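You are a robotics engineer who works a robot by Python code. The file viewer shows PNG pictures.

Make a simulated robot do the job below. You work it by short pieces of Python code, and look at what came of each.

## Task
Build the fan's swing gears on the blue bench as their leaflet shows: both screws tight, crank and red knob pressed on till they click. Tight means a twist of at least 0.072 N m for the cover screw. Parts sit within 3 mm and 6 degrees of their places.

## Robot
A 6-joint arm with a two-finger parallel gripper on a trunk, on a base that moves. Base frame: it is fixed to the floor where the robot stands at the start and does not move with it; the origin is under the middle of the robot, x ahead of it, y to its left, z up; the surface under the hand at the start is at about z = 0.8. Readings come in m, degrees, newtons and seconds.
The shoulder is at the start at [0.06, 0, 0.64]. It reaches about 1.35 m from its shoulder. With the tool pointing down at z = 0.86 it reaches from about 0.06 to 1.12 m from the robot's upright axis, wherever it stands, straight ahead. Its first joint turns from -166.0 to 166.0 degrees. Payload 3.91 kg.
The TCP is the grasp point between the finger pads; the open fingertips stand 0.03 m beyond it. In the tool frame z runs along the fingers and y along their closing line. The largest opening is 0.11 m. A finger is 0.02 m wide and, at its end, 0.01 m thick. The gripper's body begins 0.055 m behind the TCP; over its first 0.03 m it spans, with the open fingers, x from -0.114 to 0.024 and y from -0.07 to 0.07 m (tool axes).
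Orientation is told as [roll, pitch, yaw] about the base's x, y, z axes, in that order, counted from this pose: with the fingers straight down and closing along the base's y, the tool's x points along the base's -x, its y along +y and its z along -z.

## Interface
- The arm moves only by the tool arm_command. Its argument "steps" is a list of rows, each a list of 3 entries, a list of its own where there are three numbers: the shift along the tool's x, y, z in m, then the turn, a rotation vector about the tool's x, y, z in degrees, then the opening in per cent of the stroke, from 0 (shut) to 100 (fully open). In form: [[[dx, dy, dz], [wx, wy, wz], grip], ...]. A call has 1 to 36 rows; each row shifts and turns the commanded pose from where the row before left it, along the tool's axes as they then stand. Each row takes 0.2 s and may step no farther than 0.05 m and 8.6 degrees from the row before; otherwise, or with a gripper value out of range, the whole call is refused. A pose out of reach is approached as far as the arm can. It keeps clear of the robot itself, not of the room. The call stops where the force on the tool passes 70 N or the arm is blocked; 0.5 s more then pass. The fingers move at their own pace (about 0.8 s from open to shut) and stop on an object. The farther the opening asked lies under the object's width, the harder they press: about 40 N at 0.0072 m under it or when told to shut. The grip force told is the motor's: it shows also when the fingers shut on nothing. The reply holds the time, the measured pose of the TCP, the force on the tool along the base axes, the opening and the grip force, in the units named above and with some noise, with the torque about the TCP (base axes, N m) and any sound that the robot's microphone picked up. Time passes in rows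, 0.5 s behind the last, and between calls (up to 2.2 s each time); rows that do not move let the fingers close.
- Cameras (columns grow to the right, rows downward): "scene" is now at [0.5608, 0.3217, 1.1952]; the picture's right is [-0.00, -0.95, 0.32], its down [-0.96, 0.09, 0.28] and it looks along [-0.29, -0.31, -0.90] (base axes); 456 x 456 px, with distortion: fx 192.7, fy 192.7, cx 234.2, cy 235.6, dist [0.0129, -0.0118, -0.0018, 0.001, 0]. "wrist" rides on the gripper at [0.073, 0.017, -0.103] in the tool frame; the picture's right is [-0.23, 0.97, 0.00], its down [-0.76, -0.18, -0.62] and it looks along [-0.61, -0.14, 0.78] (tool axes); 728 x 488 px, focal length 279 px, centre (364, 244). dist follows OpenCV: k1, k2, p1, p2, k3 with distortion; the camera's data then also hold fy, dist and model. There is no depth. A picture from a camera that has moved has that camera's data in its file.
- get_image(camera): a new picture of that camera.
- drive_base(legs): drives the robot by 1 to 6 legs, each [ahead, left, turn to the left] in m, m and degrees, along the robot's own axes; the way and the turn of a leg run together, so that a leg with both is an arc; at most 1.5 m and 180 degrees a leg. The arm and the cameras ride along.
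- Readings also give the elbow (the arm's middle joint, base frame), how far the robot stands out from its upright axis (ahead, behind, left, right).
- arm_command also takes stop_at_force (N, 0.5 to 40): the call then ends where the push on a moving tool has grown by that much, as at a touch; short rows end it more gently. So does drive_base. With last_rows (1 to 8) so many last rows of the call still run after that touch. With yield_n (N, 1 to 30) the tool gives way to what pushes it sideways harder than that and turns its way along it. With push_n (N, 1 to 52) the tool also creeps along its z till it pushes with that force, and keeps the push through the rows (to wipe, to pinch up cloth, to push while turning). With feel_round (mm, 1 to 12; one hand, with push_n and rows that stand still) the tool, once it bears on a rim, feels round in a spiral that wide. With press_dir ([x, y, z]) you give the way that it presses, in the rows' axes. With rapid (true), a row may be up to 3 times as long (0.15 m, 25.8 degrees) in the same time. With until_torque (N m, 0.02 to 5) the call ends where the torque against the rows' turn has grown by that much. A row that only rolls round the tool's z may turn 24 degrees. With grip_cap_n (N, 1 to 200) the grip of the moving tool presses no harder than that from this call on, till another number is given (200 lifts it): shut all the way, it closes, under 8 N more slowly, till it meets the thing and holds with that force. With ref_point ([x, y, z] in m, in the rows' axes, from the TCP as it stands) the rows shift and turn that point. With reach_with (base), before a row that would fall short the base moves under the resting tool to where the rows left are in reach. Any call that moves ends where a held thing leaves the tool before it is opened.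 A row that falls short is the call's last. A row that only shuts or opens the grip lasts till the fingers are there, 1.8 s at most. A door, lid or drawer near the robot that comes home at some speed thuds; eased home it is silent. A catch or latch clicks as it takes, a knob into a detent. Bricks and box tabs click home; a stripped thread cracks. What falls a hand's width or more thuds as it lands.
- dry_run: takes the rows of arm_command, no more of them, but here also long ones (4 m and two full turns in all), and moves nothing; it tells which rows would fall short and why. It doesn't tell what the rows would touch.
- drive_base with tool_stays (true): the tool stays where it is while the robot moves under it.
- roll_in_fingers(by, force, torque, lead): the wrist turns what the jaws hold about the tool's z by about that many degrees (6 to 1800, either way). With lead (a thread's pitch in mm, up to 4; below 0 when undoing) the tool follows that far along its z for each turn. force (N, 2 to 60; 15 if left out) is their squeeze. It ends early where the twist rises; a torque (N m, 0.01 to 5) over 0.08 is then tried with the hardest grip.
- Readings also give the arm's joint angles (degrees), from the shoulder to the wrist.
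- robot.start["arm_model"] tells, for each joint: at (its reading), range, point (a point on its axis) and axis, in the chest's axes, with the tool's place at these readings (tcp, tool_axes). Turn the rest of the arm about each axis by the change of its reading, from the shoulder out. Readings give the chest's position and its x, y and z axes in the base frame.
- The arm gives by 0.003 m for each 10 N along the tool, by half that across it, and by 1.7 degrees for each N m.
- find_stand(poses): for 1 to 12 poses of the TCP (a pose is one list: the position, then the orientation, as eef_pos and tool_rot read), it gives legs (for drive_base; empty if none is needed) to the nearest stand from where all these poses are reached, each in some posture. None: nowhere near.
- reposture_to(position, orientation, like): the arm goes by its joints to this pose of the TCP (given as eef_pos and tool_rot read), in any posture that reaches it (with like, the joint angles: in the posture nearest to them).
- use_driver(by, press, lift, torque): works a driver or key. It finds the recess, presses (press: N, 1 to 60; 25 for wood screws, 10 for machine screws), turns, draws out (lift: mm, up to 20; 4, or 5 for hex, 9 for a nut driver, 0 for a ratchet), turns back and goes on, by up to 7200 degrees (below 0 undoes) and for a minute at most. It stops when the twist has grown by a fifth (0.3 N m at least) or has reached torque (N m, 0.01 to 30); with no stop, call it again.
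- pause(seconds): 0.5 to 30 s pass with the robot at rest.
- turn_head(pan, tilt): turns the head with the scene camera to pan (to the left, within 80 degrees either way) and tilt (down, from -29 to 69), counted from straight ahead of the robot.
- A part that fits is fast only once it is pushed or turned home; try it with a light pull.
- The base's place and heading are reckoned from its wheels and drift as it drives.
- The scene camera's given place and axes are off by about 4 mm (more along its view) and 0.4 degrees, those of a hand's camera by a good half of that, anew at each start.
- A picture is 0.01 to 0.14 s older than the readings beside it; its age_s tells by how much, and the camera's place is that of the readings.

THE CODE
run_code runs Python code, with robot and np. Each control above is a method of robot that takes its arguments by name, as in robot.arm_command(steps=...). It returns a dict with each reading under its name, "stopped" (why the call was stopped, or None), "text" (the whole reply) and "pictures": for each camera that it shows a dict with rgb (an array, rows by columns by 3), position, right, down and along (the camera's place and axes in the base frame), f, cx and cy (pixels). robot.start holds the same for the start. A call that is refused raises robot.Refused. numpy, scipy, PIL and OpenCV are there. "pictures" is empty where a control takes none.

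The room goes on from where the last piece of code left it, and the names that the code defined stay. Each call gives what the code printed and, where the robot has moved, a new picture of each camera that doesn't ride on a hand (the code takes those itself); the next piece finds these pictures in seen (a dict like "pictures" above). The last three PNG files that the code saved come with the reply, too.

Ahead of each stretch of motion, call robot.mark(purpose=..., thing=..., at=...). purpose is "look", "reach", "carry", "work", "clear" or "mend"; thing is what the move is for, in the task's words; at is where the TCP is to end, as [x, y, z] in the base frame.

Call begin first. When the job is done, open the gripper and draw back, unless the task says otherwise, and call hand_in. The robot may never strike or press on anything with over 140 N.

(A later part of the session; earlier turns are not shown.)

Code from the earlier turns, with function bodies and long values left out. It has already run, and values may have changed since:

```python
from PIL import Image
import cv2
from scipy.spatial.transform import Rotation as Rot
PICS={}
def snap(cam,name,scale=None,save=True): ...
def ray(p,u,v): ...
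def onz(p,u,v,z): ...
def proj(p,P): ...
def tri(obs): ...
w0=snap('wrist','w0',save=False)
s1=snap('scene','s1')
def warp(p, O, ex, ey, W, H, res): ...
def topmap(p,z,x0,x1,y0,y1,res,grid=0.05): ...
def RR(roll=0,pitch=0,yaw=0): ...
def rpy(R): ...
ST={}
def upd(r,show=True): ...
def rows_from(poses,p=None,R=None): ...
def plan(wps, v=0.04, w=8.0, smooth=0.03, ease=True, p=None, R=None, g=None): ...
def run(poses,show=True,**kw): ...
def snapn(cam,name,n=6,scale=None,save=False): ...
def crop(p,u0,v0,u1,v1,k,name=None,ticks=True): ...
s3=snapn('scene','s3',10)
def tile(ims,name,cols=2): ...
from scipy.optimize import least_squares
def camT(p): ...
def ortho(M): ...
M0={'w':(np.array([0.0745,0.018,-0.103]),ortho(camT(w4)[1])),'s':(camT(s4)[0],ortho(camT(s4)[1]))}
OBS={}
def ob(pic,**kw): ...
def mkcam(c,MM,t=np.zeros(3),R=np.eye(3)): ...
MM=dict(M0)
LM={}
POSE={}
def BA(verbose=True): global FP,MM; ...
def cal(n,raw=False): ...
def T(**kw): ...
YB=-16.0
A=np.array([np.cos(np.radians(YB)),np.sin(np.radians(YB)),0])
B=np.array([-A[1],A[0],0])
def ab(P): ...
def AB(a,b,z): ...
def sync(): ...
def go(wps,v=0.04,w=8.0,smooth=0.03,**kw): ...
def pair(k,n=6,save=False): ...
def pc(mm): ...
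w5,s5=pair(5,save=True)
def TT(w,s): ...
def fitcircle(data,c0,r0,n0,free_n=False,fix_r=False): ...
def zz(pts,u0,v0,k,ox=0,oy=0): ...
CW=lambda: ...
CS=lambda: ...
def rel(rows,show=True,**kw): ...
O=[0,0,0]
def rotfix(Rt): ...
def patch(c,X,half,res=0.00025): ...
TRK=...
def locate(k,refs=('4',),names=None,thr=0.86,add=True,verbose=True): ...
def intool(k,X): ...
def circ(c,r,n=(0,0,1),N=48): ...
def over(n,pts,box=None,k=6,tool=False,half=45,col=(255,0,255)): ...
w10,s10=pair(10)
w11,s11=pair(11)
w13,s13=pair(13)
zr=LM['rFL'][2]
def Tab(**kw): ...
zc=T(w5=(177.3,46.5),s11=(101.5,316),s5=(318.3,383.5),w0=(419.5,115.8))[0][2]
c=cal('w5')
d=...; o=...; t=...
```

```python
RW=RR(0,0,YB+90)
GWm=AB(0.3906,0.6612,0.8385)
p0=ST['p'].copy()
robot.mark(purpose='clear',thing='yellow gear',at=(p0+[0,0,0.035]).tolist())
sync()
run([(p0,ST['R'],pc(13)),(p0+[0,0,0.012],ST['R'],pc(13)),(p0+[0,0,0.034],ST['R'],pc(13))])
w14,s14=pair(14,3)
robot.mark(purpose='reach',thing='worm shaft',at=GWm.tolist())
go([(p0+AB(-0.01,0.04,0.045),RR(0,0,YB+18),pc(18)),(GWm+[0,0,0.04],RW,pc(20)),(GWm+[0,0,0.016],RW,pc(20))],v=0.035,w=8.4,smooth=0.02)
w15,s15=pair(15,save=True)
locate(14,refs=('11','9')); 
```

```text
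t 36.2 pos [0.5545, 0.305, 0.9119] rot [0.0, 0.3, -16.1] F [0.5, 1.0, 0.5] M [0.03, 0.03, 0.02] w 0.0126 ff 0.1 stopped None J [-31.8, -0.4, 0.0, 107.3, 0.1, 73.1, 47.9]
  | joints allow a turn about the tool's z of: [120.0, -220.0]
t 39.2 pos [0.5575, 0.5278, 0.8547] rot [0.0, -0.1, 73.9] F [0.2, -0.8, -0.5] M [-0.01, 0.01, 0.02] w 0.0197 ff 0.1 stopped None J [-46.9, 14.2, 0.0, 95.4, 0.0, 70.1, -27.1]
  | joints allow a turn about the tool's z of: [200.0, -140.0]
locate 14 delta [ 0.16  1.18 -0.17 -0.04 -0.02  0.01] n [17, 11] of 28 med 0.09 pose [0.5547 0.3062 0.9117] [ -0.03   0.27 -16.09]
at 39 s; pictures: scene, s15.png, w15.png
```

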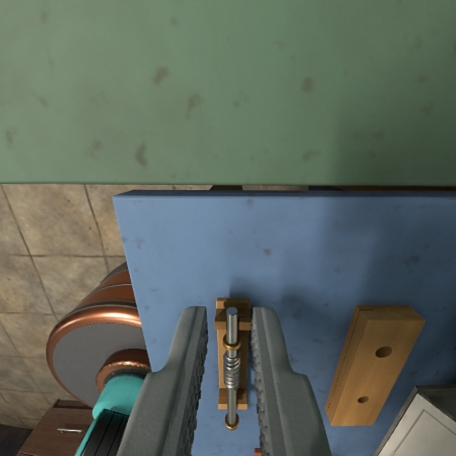

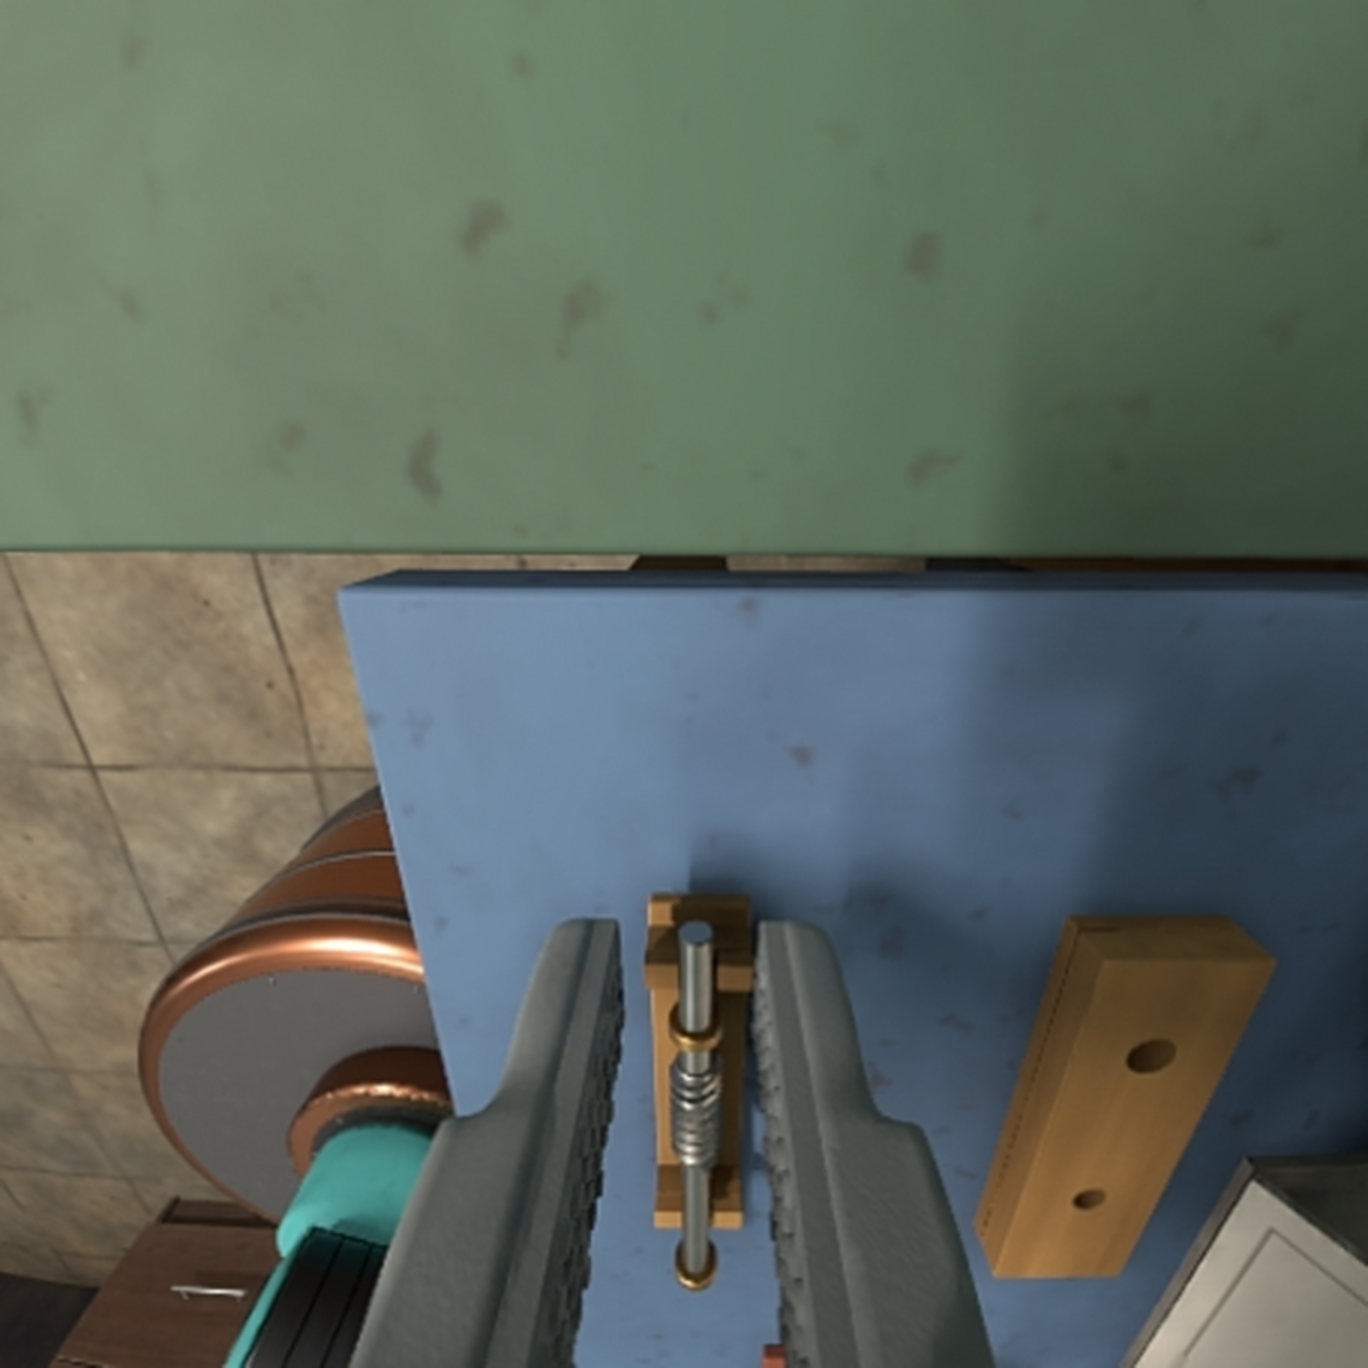

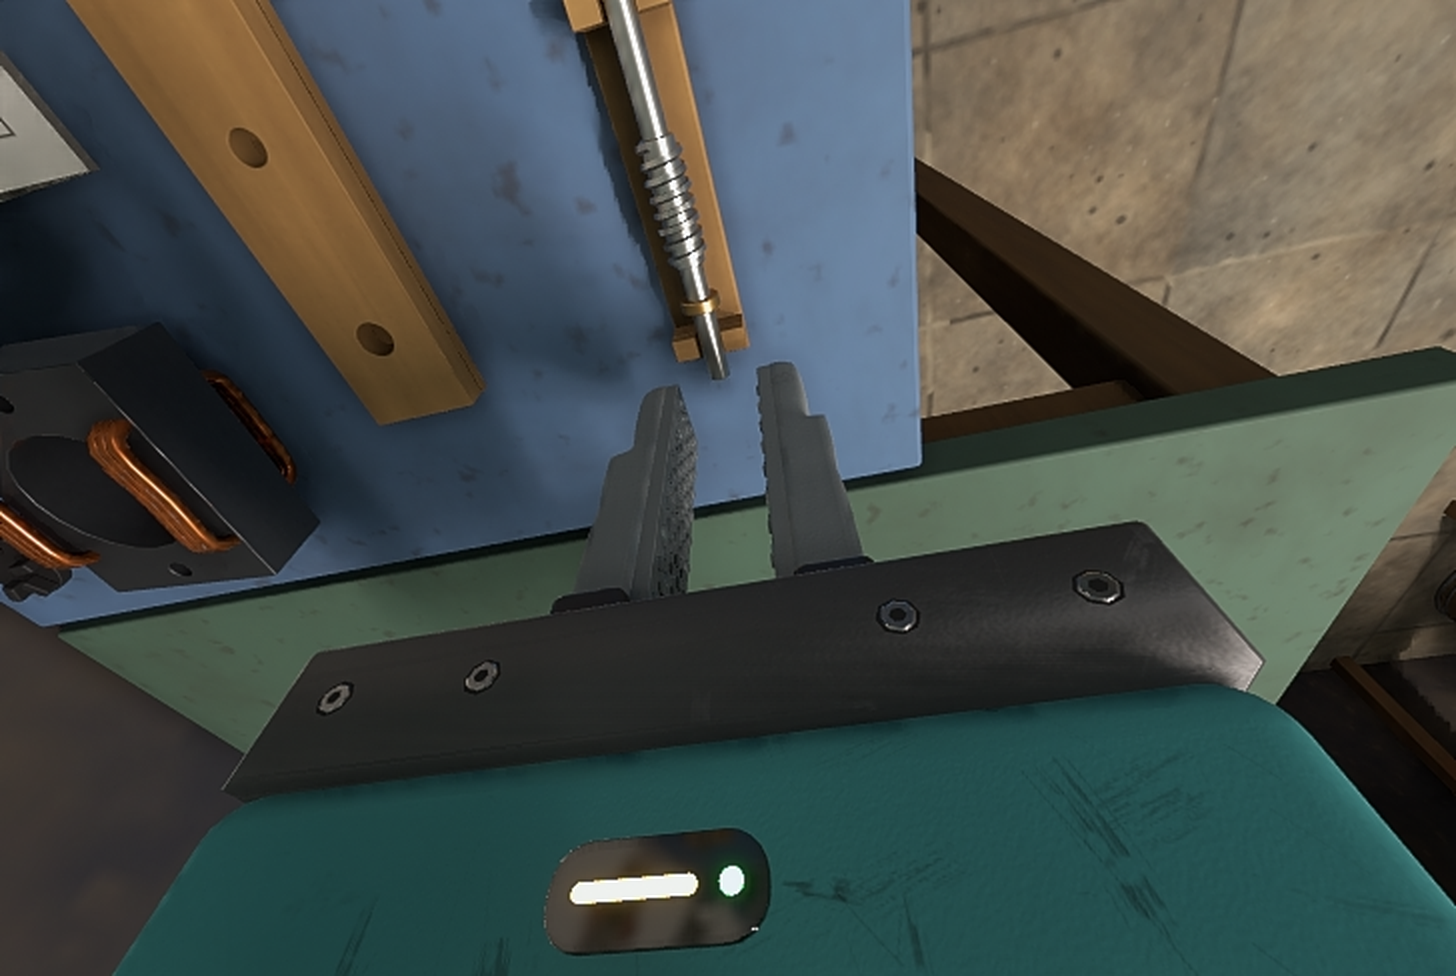

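```python
tile([crop(w15,325,130,385,200,11),crop(s15,202,290,262,360,11)],'c1')
```

```text
at 39 s; pictures: c1.png
```

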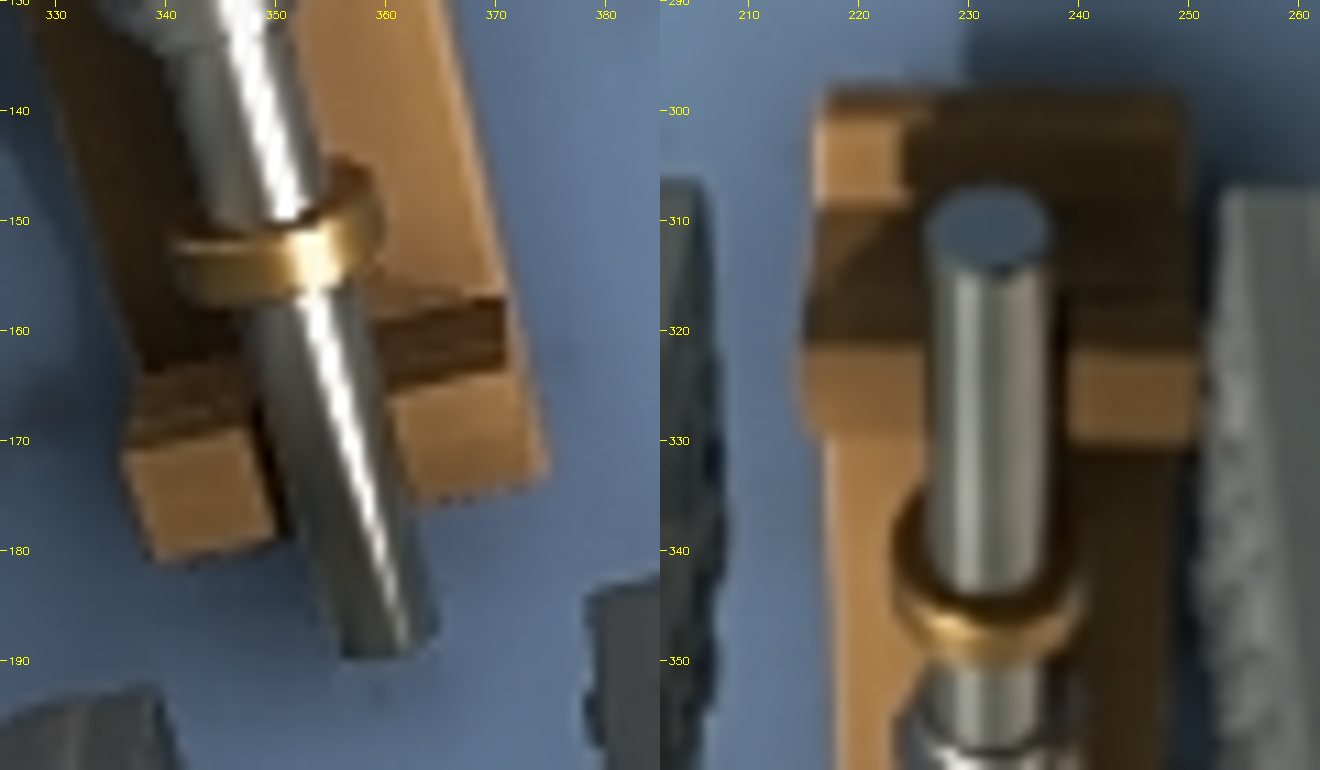

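View /workdir/runs/start0/c1.png

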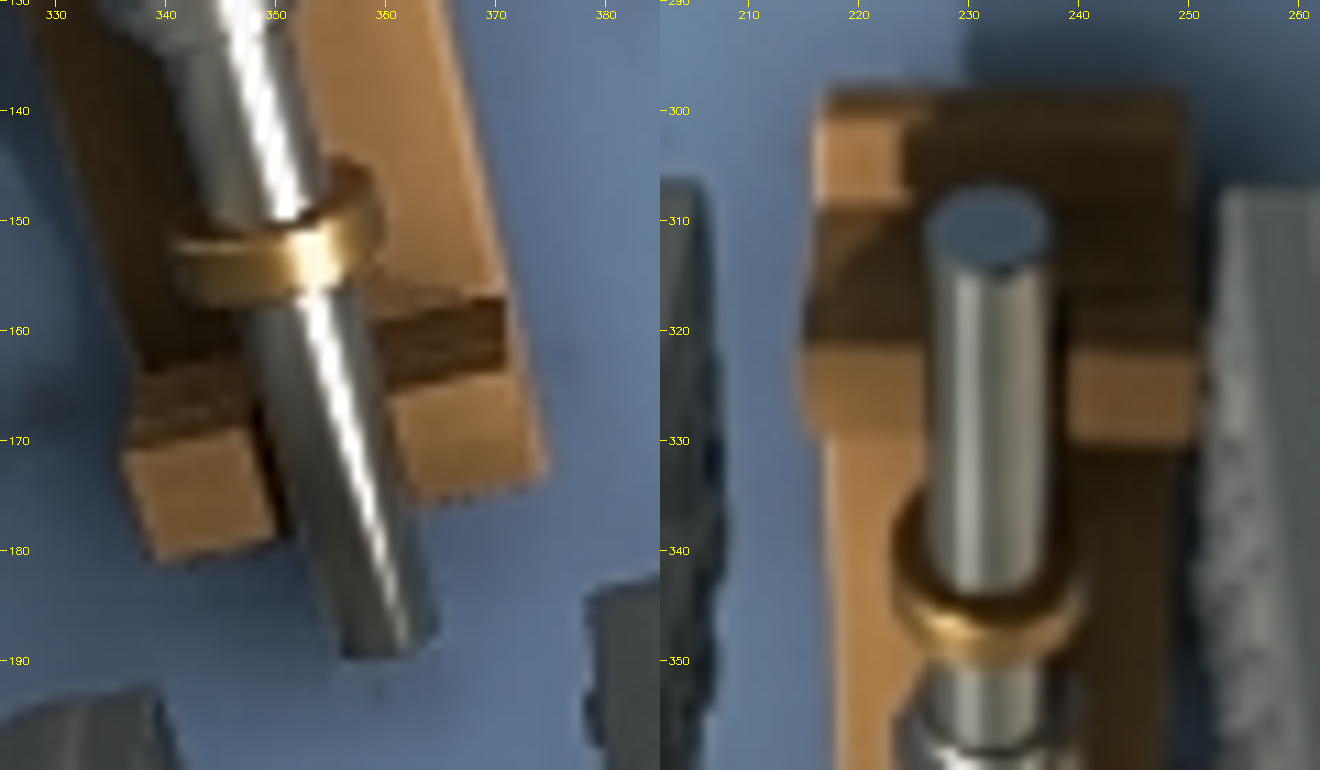

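```python
print('post -y outer near',TT((338.6,181.2),(251.4,321.9)),'post +y outer near',TT((375,173),(214.5,321.7)))
print('end top',TT((359.3,189.9),(231.6,314.3)))
def onplane(c,uv,axis,val):
    o,d=ray(c,*uv); return o+d*(val-o[axis])/d[axis]
e=TT((359.3,189.9),(231.6,314.3))[0]
ec=onplane(CS(),(231.6,310.6),0,e[0]); print('end centre',ec)
print('collar L outer top',TT((351.5,157.3),(231.8,345.8)),'inner top',TT((350.3,151),(231.8,350)))
print('collar R',onplane(CS(),(232,421.8),2,ec[2]),'shaft far',onplane(CW(),(310,0),2,ec[2]))
print('base end top',onplane(CS(),(215.7,301),1,0.0078),'bottom',onplane(CS(),(216.3,298.2),1,0.0078))
print('gear block corner',TT((191,212.5),(425,320)),TT((237.5,202.5),(368,319)))
print('bench corner',Tab(w15=(460,233),s15=(113,196)))
```

```text
post -y outer near (array([ 0.0105, -0.0124,  0.0415]), [0.0008, 0.0008]) post +y outer near (array([0.0108, 0.0081, 0.0415]), [0.0012, 0.0012])
end top (array([ 0.0036, -0.0019,  0.0396]), [0.0006, 0.0006])
end centre [ 0.0036 -0.0024  0.0421]
collar L outer top (array([ 0.0237, -0.0015,  0.0375]), [0.0011, 0.0011]) inner top (array([ 0.027 , -0.0014,  0.0375]), [0.0012, 0.0012])
collar R [ 0.1084 -0.0026  0.0421] shaft far [ 0.0868 -0.0007  0.0421]
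base end top [0.0111 0.0078 0.0581] bottom [0.012  0.0078 0.0618]
gear block corner (array([ 0.0102, -0.1072,  0.0434]), [0.0008, 0.0008]) (array([ 0.0099, -0.0761,  0.0438]), [0.0008, 0.0008])
bench corner (array([0.3334, 0.7152, 0.7979]), [0.0008, 0.0008])
at 39 s; pictures: none, as the robot has not moved
```

```python
print(ST['r']['head pan, tilt'])
for s in ['4','5','10','13','14','15']:
    print(s,camT(PICS['s'+s])[0],Rot.from_matrix(ortho(camT(PICS['s'+s])[1])@M0['s'][1].T).as_rotvec(degrees=True).round(2),Rot.from_matrix(ortho(camT(PICS['w'+s])[1])@M0['w'][1].T).as_rotvec(degrees=True).round(2))
def fpts(w): return np.array([[sx*(0.01+FP[0]*1e-3),sy*(w+FP[1]*1e-3)/2,0.03] for sx in(-1,1) for sy in(-1,1)])
tile([over('s15',[fpts(0.0197)],tool=True,box=(130,290,320,400),k=4),over('s10',[fpts(0.0204)],tool=True,box=(130,290,320,400),k=4),over('w15',[fpts(0.0197)],tool=True,box=(270,160,460,270),k=4),over('w10',[fpts(0.0204)],tool=True,box=(270,160,460,270),k=4)],'c1')
```

```text
[-0.1, 22.1]
4 [-0.0731  0.001  -0.0346] [0. 0. 0.] [0. 0. 0.]
5 [-0.0733  0.001  -0.0349] [-0.01 -0.12 -0.  ] [-0.07 -0.15  0.06]
10 [-0.0739  0.001  -0.0354] [0.01 0.   0.02] [ 0.03 -0.06 -0.  ]
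13 [-0.0742 -0.     -0.0364] [ 0.   -0.1   0.01] [-0.04 -0.12 -0.05]
14 [-0.0733  0.0013 -0.0357] [-0.03 -0.17  0.01] [ 0.05 -0.18  0.12]
15 [-0.0749  0.0011 -0.0361] [-0.07 -0.04 -0.05] [-0.03 -0.13 -0.06]
at 39 s; pictures: c1.png
```

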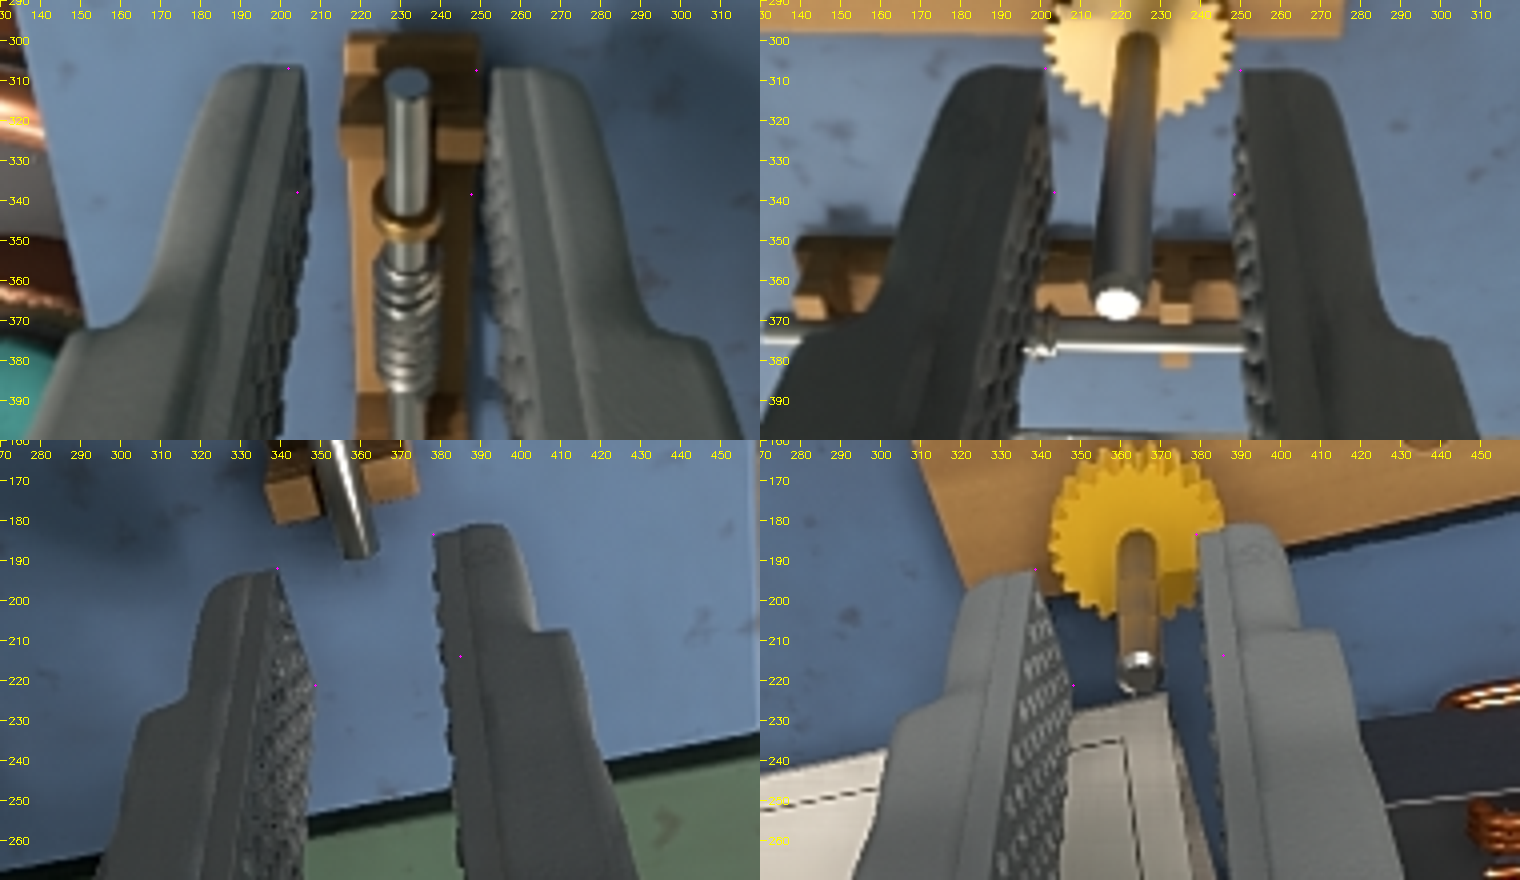

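```python
PIV=np.array([-0.0824,0,-0.1296]); HEAD={}; HC=[0.,0.]
def MH(h):
    D=Rot.from_euler('yx',[h[1],-h[0]],degrees=True).as_matrix(); m,Q=MM['s']
    return {'w':MM['w'],'s':(PIV+D@(m-PIV),D@Q)}
CS=lambda: mkcam('s',MH(HC))
def TT(w,s): return tri([(CW(),*w),(CS(),*s)])
def cal(n,raw=False):
    p=PICS[n]; t,R=(p['tcp'],p['R']) if raw or n[1:] not in POSE else POSE[n[1:]]
    d=mkcam(n[0],MH(HEAD.get(n[1:],HC if int(n[1:])>14 else (0,0))),t,R); d['rgb']=p['rgb']; return d
def headfit(k,w,L,Rr):
    global HC
    s=least_squares(lambda h:(proj(mkcam('s',MH(h)),fpts(w)[[1,0]])-np.array([L,Rr])).ravel(),np.array(HC)+1e-3)
    HC=HEAD[str(k)]=list(s.x); print('head',s.x.round(2),s.fun.round(2))
def over(n,pts,box=None,k=6,tool=False,half=45,col=(255,0,255)):
    c=mkcam(n[0],MH(HEAD.get(n[1:],HC))) if tool else cal(n); uv=proj(c,np.vstack(pts))
    if box is None:
        m=((uv.min(0)+uv.max(0))/2).astype(int); box=(m[0]-half,m[1]-half,m[0]+half,m[1]+half)
    box=[int(b) for b in box]
    im=crop(PICS[n],*box,k)
    for u,v in uv:
        if abs(u)<3000 and abs(v)<3000: cv2.circle(im,(int(round((u-box[0])*k-0.5)),int(round((v-box[1])*k-0.5))),1,col,-1)
    return im
def locate(k,refs=('4',),names=None,thr=0.86,verbose=True):
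    global HC
    k=str(k); names=names or TRK
    t0,R0_=PICS['w'+k]['tcp'],PICS['w'+k]['R']; found=[]; h0=np.array(HC)
    for c in 'ws':
        cur=cal(c+k,raw=True); H,W=cur['rgb'].shape[:2]
        for nm in names:
            uv=proj(cur,LM[nm])[0]; dd=LM[nm]-cur['position']
            if not(10<uv[0]<W-10 and 10<uv[1]<H-10) or dd@cur['along']<0.5*np.linalg.norm(dd): continue
            best=None; b=patch(cur,LM[nm],0.009)
            for rf in [cc+r_ for r_ in refs for cc in 'ws']:
                if rf not in OBS[nm]: continue
                a=patch(cal(rf),LM[nm],0.0045)
                m=cv2.matchTemplate(b,a,cv2.TM_CCOEFF_NORMED); _,mx,_,(x,y)=cv2.minMaxLoc(m)
                if 0<x<m.shape[1]-1 and 0<y<m.shape[0]-1 and (best is None or mx>best[0]):
                    dx=0.5*(m[y,x-1]-m[y,x+1])/(m[y,x-1]-2*mx+m[y,x+1]);dy=0.5*(m[y-1,x]-m[y+1,x])/(m[y-1,x]-2*mx+m[y+1,x])
                    cx=(m.shape[1]-1)/2
                    best=(mx,proj(cur,LM[nm]-B*(x+dx-cx)*0.00025-A*(y+dy-cx)*0.00025)[0])
            if best and best[0]>thr: found.append((c,nm,best[1],best[0]))
    def un(x): return t0+x[:3]*1e-3,Rot.from_rotvec(x[3:6],degrees=True).as_matrix()@R0_
    def res(x):
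        P=un(x); M=MH(h0+x[6:]); cams={c:mkcam(c,M,*P) for c in 'ws'}
        return np.concatenate([(proj(cams[c],LM[nm])[0]-uv)/0.3 for c,nm,uv,s in found]+[x[:3]/2,x[3:6]/0.12,x[6:]/0.5])
    s=least_squares(res,np.zeros(8),loss='soft_l1'); s=least_squares(res,s.x,loss='cauchy',f_scale=1.5)
    e=np.linalg.norm(s.fun[:-8].reshape(-1,2),axis=1)*0.3
    POSE[k]=un(s.x); HC=HEAD[k]=list(h0+s.x[6:])
    for (c,nm,uv,sc),ee in zip(found,e):
        if ee<0.7: OBS[nm][c+k]=tuple(uv)
    if verbose: print('locate',k,'delta',s.x[:6].round(2),'head',np.round(HC,2),'n',[sum(1 for f,ee in zip(found,e) if f[0]==c and ee<0.7) for c in 'ws'],'of',len(found),'med',np.median(e).round(2),'pose ab',ab(POSE[k][0]),rpy(POSE[k][1]).round(2))
    return POSE[k]
headfit(15,0.0197,(206.2,306.2),(253.3,307.2))
print('post -y outer near',TT((338.6,181.2),(251.4,321.9)),'post +y outer near',TT((375,173),(214.5,321.7)))
e=TT((359.3,189.9),(231.6,314.3)); print('end top',e)
ec=onplane(CS(),(231.6,310.6),0,e[0][0]); print('end centre',ec)
print('collar L outer top',TT((351.5,157.3),(231.8,345.8)),'inner top',TT((350.3,151),(231.8,350)))
print('collar R',onplane(CS(),(232,421.8),2,ec[2]),'shaft far',onplane(CW(),(310,0),2,ec[2]))
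print('base end top',onplane(CS(),(215.7,301),2,0.0515),'bottom',onplane(CS(),(216.3,298.2),2,0.0555))
print('gear block corner',TT((191,212.5),(425,320)),TT((237.5,202.5),(368,319)),'bench',TT((460,233),(113,196)))
```

```text
head [0.65 0.1 ] [ 0.02  0.09 -0.01 -0.08]
post -y outer near (array([ 0.0107, -0.0113,  0.0411]), [0.0002, 0.0002]) post +y outer near (array([0.0109, 0.0091, 0.041 ]), [0.0003, 0.0003])
end top (array([ 0.0038, -0.0009,  0.0391]), [0.0003, 0.0003])
end centre [ 0.0038 -0.0005  0.0418]
collar L outer top (array([ 0.0238, -0.0006,  0.037 ]), [0.0002, 0.0002]) inner top (array([ 0.0271, -0.0004,  0.0371]), [0.0003, 0.0003])
collar R [ 0.1087 -0.0006  0.0418] shaft far [ 0.0868 -0.0007  0.0418]
base end top [0.006  0.0091 0.0515] bottom [0.0073 0.0092 0.0555]
gear block corner (array([ 0.0105, -0.1063,  0.044 ]), [0.0003, 0.0003]) (array([ 0.0102, -0.075 ,  0.0441]), [0.0002, 0.0002]) bench (array([-0.0536,  0.0577,  0.0556]), [0.0001, 0.0001])
at 39 s; pictures: none, as the robot has not moved
```

```python
rel([([0.0002,-0.0006,0.006],O,pc(18)),([0,0,0.008],O,pc(16)),([0,0,0.0035],O,pc(16))],stop_at_force=6)
w16,s16=pair(16)
tile([over('w16',[fpts(ST['r']['width'])],tool=True,box=(325,160,395,230),k=10),over('s16',[fpts(ST['r']['width'])],tool=True,box=(195,300,265,370),k=10)],'c1')
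```

```text
t 40.6 pos [0.5586, 0.5286, 0.8375] rot [-0.4, -0.1, 73.9] F [-0.9, -1.0, -0.5] M [-0.03, 0.01, 0.03] w 0.0155 ff 0.0 stopped None J [-46.9, 14.6, 0.0, 96.7, -0.4, 68.2, -26.9]
  | joints allow a turn about the tool's z of: [200.0, -140.0]
at 41 s; pictures: scene, c1.png
```

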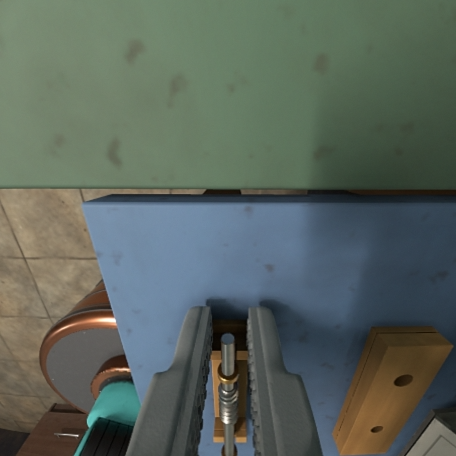

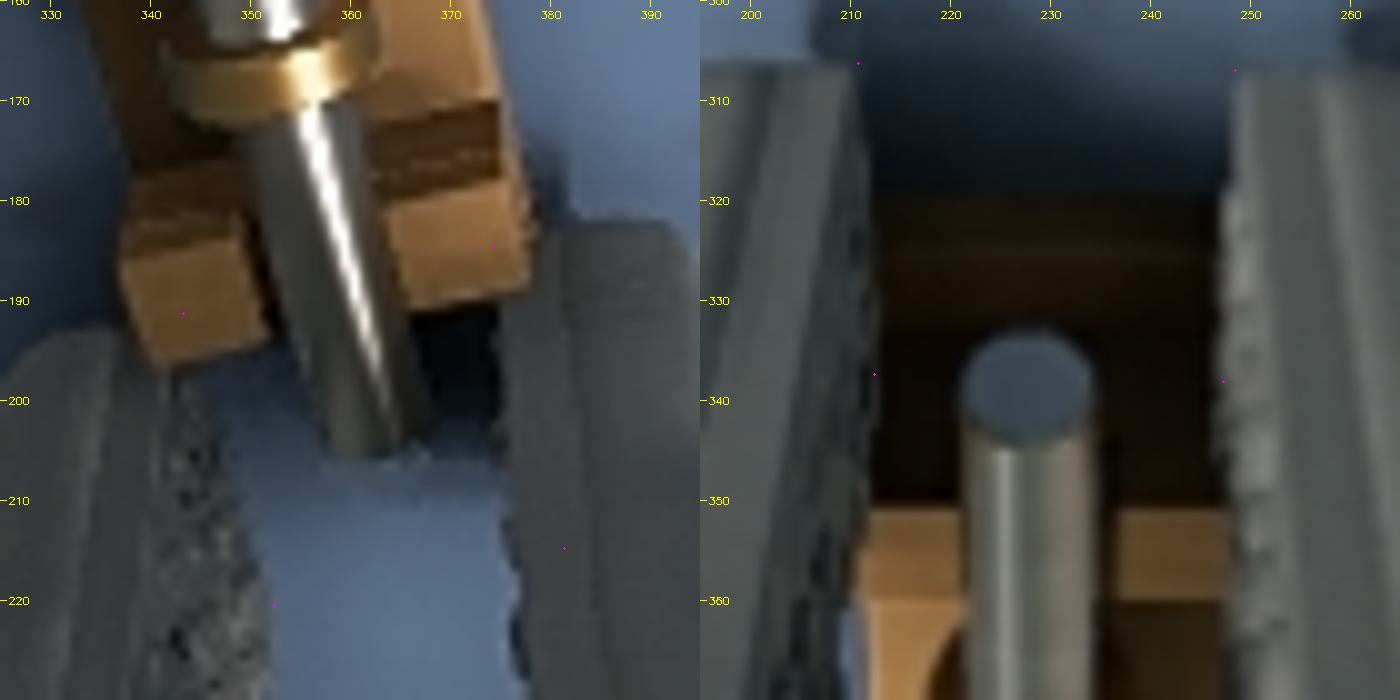

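```python
print('post',TT((351.7,194.4),(236.6,351)),'end top',TT((362.2,206),(227.7,344.3)))
print('collar outer top',TT((353.5,171.2),(227.7,379.5)))
```

```text
post (array([ 0.0101, -0.0034,  0.0236]), [0.0001, 0.0001]) end top (array([0.0034, 0.0005, 0.0215]), [0.0001, 0.0001])
collar outer top (array([0.0236, 0.0009, 0.0196]), [0.0002, 0.0002])
at 41 s; pictures: none, as the robot has not moved
```

```python
rel([([-0.0004,0.0006,0],O,pc(13)),(O,O,0)],grip_cap_n=200)
if 0.003<ST['r']['width']<0.0065:
    robot.mark(purpose='carry',thing='worm shaft',at=AB(0.4287,0.496,0.853).tolist())
    rel([([0,0,-0.004],O,0),([0,0,-0.008],O,0),([0,0,-0.008],O,0)])
w17,s17=pair(17)
m=[np.array([[x,y,0.0245] for x in np.arange(0.004,0.113,0.004) for y in(-0.003,0.003)])]
tile([over('w17',m,tool=True,box=(270,0,400,220),k=4),over('s17',m,tool=True,box=(185,310,275,456),k=6)],'c1')
```

```text
t 41.3 pos [0.5577, 0.5284, 0.8366] rot [-0.4, 0.0, 73.9] F [0.1, -0.3, 0.4] M [0.04, 0.02, 0.01] w 0.0044 ff 39.8 stopped None J [-46.9, 14.7, 0.0, 96.6, -0.4, 68.3, -26.8]
  | joints allow a turn about the tool's z of: [200.0, -140.0]
t 42.4 pos [0.5575, 0.5296, 0.8571] rot [-0.2, 0.0, 73.8] F [-0.2, -0.1, -0.3] M [0.02, 0.01, 0.05] w 0.0044 ff 40.4 stopped None J [-46.9, 14.2, 0.0, 95.1, -0.4, 70.3, -26.8]
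  | joints allow a turn about the tool's z of: [200.0, -140.0]
at 42 s; pictures: scene, c1.png
```

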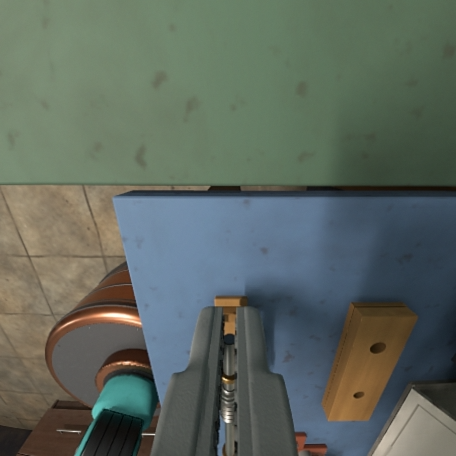

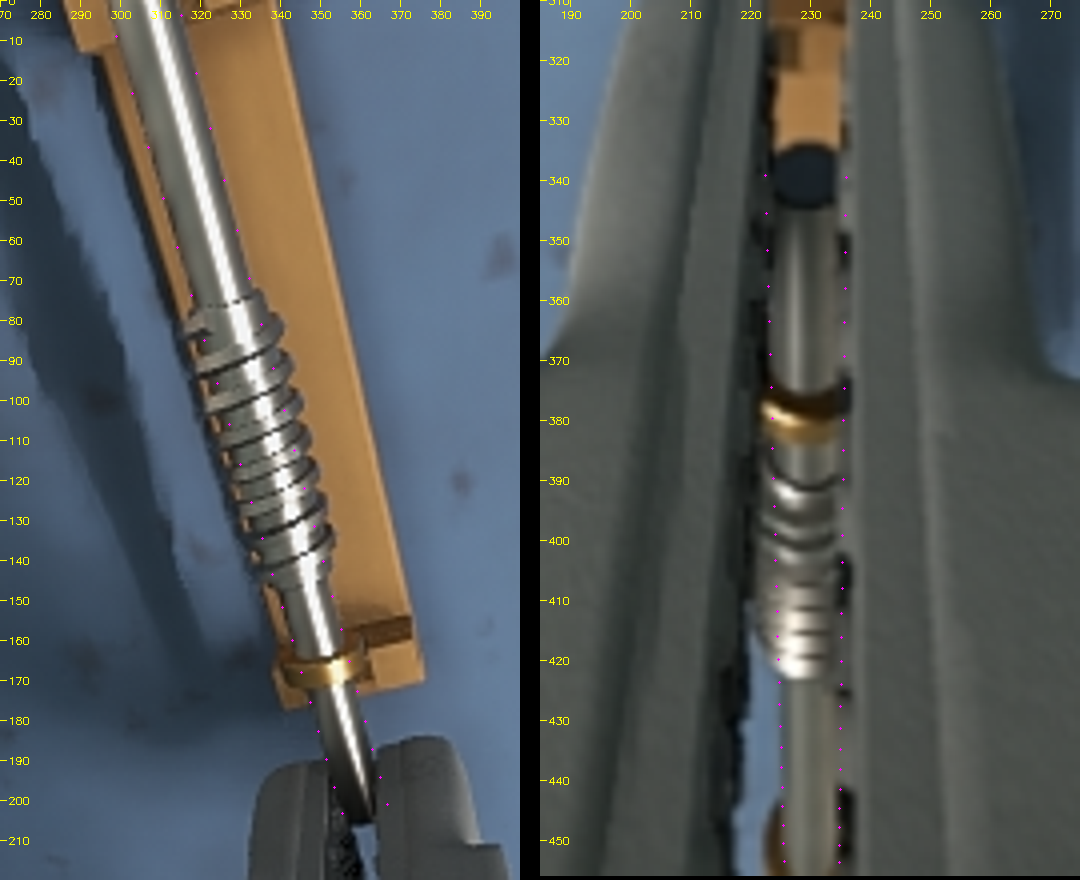

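```python
tg=AB(0.4287,0.4973,0.869)
go([(ST['p']+AB(0.003,-0.015,0.022),None,0),(tg+AB(-0.003,0.005,0.013),RR(-0.1,0,73.7),0),(tg,None,0)],v=0.028,smooth=0.015)
w18,s18=pair(18); locate(18,refs=('4','6','11','14'),thr=0.8)
for n,X in [('notchL',AB(0.4287,0.466,0.8358)),('notchR',AB(0.4287,0.396,0.8358)),('wallL',AB(0.4287,0.4677,0.8358))]: print(n,intool(18,X))
Image.fromarray(np.hstack([crop(w18,140,0,440,240,3),crop(s18,180,276,360,456,4)])).save('c1.png')
```

```text
t 44.4 pos [0.5487, 0.3611, 0.868] rot [-0.2, -0.1, 73.9] F [0.5, -1.0, -0.6] M [0.02, 0.02, -0.03] w 0.0044 ff 39.7 stopped None J [-36.5, 2.8, 0.0, 108.3, -0.1, 68.4, -37.3]
  | joints allow a turn about the tool's z of: [210.0, -130.0]
locate 18 delta [-0.31 -1.83  1.14 -0.04 -0.06 -0.02] head [0.54 0.13] n [5, 2] of 9 med 0.34 pose ab [0.4281 0.4965 0.8691] [-0.27 -0.08 73.88]
notchL [ 0.0305 -0.0005  0.0333]
notchR [ 0.1005 -0.0006  0.0332]
wallL [ 0.0288 -0.0005  0.0333]
at 44 s; pictures: scene, c1.png
```

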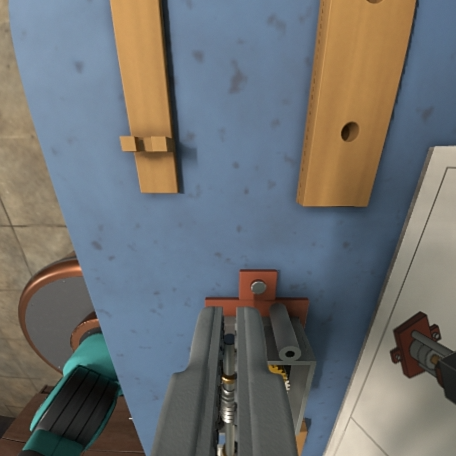

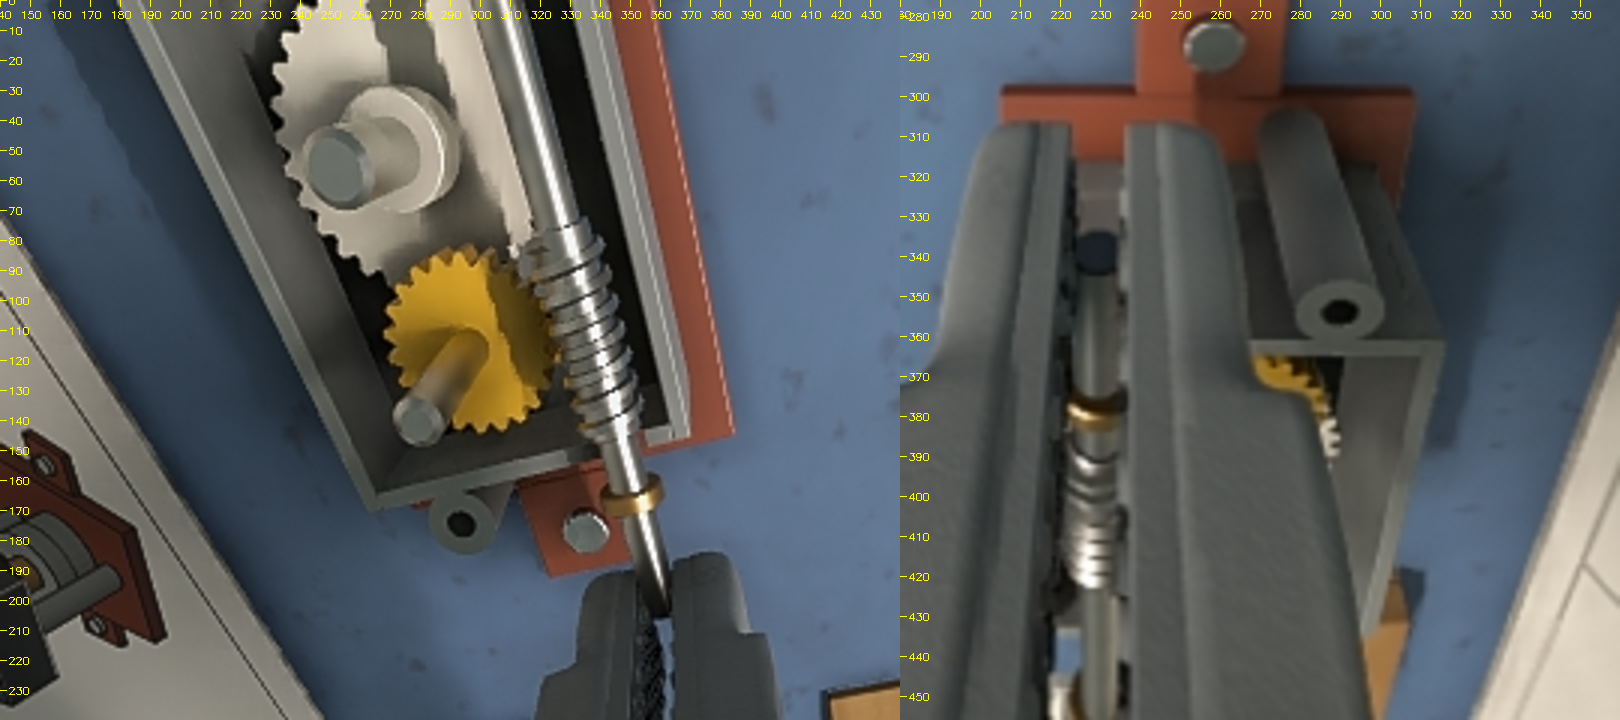

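```python
for n,w,s in [('bL',(293.7,174.5),(289.8,354)),('boL',(335.3,177.3),(258.3,288)),('rBL',(263.7,170),(315.8,360.7))]: print(n,TT(w,s),intool(18,LM[n]))
print('collar outer top',TT((351.6,171.2),(228.5,379.7)),'inner',TT((350,163.7),(228.5,384)))
g=w18['rgb'].astype(float).mean(2)
rim=[intool(18,AB(a,b,0.8358)) for a in(0.4178,0.4742) for b in np.arange(0.395,0.468,0.004)]+[intool(18,AB(a,0.4677,0.8358)) for a in (0.4178,0.4252,0.4322)]
m=[np.array(rim),np.array([[x,y,0.0245] for x in np.arange(0.004,0.113,0.004) for y in(-0.003,0.003)])]
tile([over('w18',m,tool=True,box=(280,0,370,80),k=8),over('w18',m,tool=True,box=(300,110,390,190),k=8)],'c1')
```

```text
bL (array([ 0.0235, -0.0313,  0.0326]), [0.0, 0.0]) [ 0.0231 -0.0313  0.0332]
boL (array([ 0.0044, -0.017 ,  0.062 ]), [0.0, 0.0]) [ 0.0038 -0.0173  0.0624]
rBL (array([ 0.0291, -0.0458,  0.0332]), [0.0002, 0.0002]) [ 0.0287 -0.046   0.0334]
collar outer top (array([0.0238, 0.0001, 0.0195]), [0.0001, 0.0001]) inner (array([0.0274, 0.0002, 0.0198]), [0.0002, 0.0002])
at 44 s; pictures: c1.png
```

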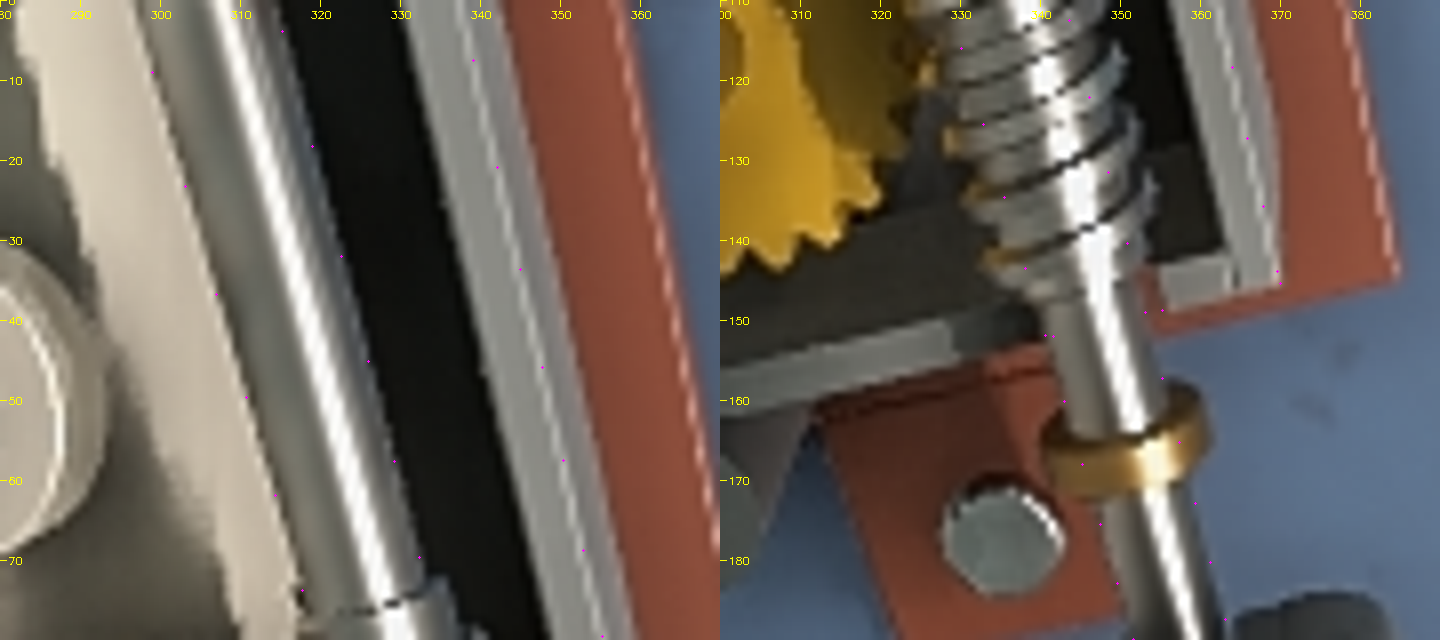

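```python
rel([([0,-0.0004,0.004],O,0)]+[([0,0,0.0025],O,0)]*5,stop_at_force=4)
w19,s19=pair(19); locate(19,refs=('18','6','14'),thr=0.8)
for n,X in [('seatL',AB(0.4287,0.466,0.829)),('seatR',AB(0.4287,0.396,0.829))]: print(n,intool(19,X))
m=[np.array([[x,y,0.0245] for x in np.arange(0.004,0.113,0.004) for y in(-0.003,0.003)])]
tile([over('w19',m,tool=True,box=(230,0,400,220),k=4),over('s19',m,tool=True,box=(185,310,275,456),k=6)],'c1')
```

```text
t 45.9 pos [0.5487, 0.3599, 0.8541] rot [-0.2, 0.1, 73.9] F [-1.0, -0.4, 0.6] M [-0.06, 0.04, -0.01] w 0.0044 ff 40.6 stopped None J [-36.5, 3.3, 0.0, 109.4, -0.2, 67.0, -37.3]
  | joints allow a turn about the tool's z of: [210.0, -130.0]
locate 19 delta [-0.24 -0.53  0.48  0.01 -0.07 -0.08] head [0.6  0.06] n [4, 2] of 8 med 0.12 pose ab [0.4282 0.4966 0.8546] [-0.26  0.07 73.82]
seatL [ 0.0306 -0.0005  0.0256]
seatR [ 0.1006 -0.0007  0.0257]
at 46 s; pictures: scene, c1.png
```

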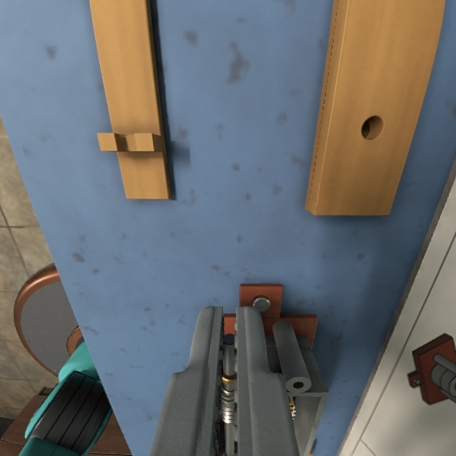

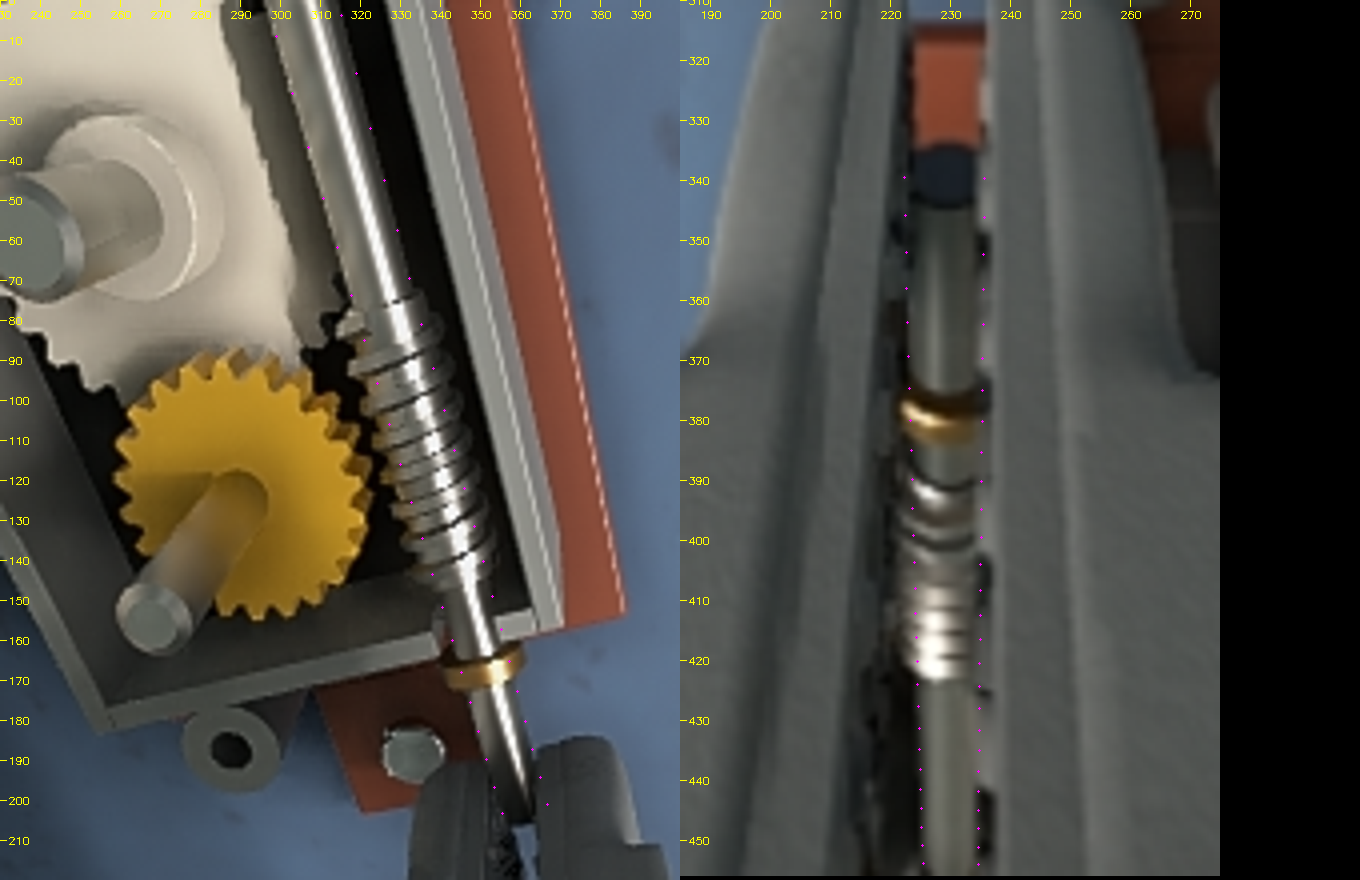

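```python
c3=cal('w3')
for n,w,s in [('hole',(222.8,224.4),(395.5,284.5)),('corner',(213.3,224.3),(405.2,286.8)),('crank',(248.3,139.6),(341.4,379)),('pin',(251.3,147),(342,372.5)),('knob',(405,65.5),(188.3,416.8)),('leafBR',(246.5,191),(360,318)),('rod1',(318,155),(282.7,450)),('rod2',(338.5,204),(275.5,356.7)),('rotor',(451,192),(148.3,351))]:
    X,e=tri([(c3,*w),(s3,*s)]); print(n,ab(X),e,'| on z:',ab(onz(c3,*w,0.804)))
print('corner2',ab(onz(c3,240.5,214.5,0.804)),'edge',ab(onz(c3,230.5,238.7,0.804)))
print('bench corner',ab(onz(c3,68.5,89,0.8)),ab(onz(c3,220,244,0.8)), 'front edge',ab(onz(c3,345,1,0.8)))
print('leaf TR',ab(onz(s1,1013/3,798/3,1.065)),'leaf TL',ab([0.6692,-0.0568,1.0665]))
print('driver rear',ab(onz(c3,433,41,0.815)),'neck',ab(onz(c3,541,11,0.815)),'tip',Tab(w4=(66,126),w0=(175.5,94)))
print('fan',ab(onz(cal('s4'),394,276,0.803)),'bracket',ab(onz(c3,550,117,0.84)),ab(onz(c3,561,66,0.84)),ab(onz(c3,644,45,0.84)))
```

```text
hole [ 0.5672 -0.3742  0.8029] [0.0009, 0.0009] | on z: [ 0.5667 -0.3745  0.804 ]
corner [ 0.5633 -0.3903  0.802 ] [0.0008, 0.0008] | on z: [ 0.5621 -0.3897  0.804 ]
crank [ 0.4321 -0.2443  0.809 ] [0.0019, 0.0019] | on z: [ 0.4346 -0.2489  0.804 ]
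pin [ 0.4406 -0.2444  0.8135] [0.0014, 0.0014] | on z: [ 0.4453 -0.2507  0.804 ]
knob [ 0.3931 -0.0344  0.818 ] [0.0027, 0.0027] | on z: [ 0.3976 -0.0355  0.804 ]
leafBR [ 0.5129 -0.2973  0.8012] [0.0009, 0.0009] | on z: [ 0.5113 -0.2966  0.804 ]
rod1 [ 0.4056 -0.1319  0.9309] [0.0021, 0.0021] | on z: [ 0.4797 -0.168   0.804 ]
rod2 [ 0.4696 -0.1324  0.9274] [0.0018, 0.0018] | on z: [ 0.5753 -0.1669  0.804 ]
rotor [ 0.4747 -0.0152  0.9401] [0.0024, 0.0024] | on z: [0.5996 0.018  0.804 ]
corner2 [ 0.5537 -0.3327  0.804 ] edge [ 0.6037 -0.3834  0.804 ]
bench corner [ 0.3309 -0.4118  0.8   ] [ 0.6155 -0.4142  0.8   ] front edge [ 0.3296 -0.086   0.8   ]
leaf TR [ 0.6569 -0.2981  1.065 ] leaf TL [0.6589 0.1299 1.0665]
driver rear [ 0.3783 -0.006   0.815 ] neck [0.3785 0.0989 0.815 ] tip (array([0.3809, 0.1971, 0.802 ]), [0.0, 0.0])
fan [0.4098 0.2601 0.803 ] bracket [0.4803 0.1229 0.84  ] [0.4242 0.1187 0.84  ] [0.4241 0.196  0.84  ]
at 46 s; pictures: none, as the robot has not moved
```

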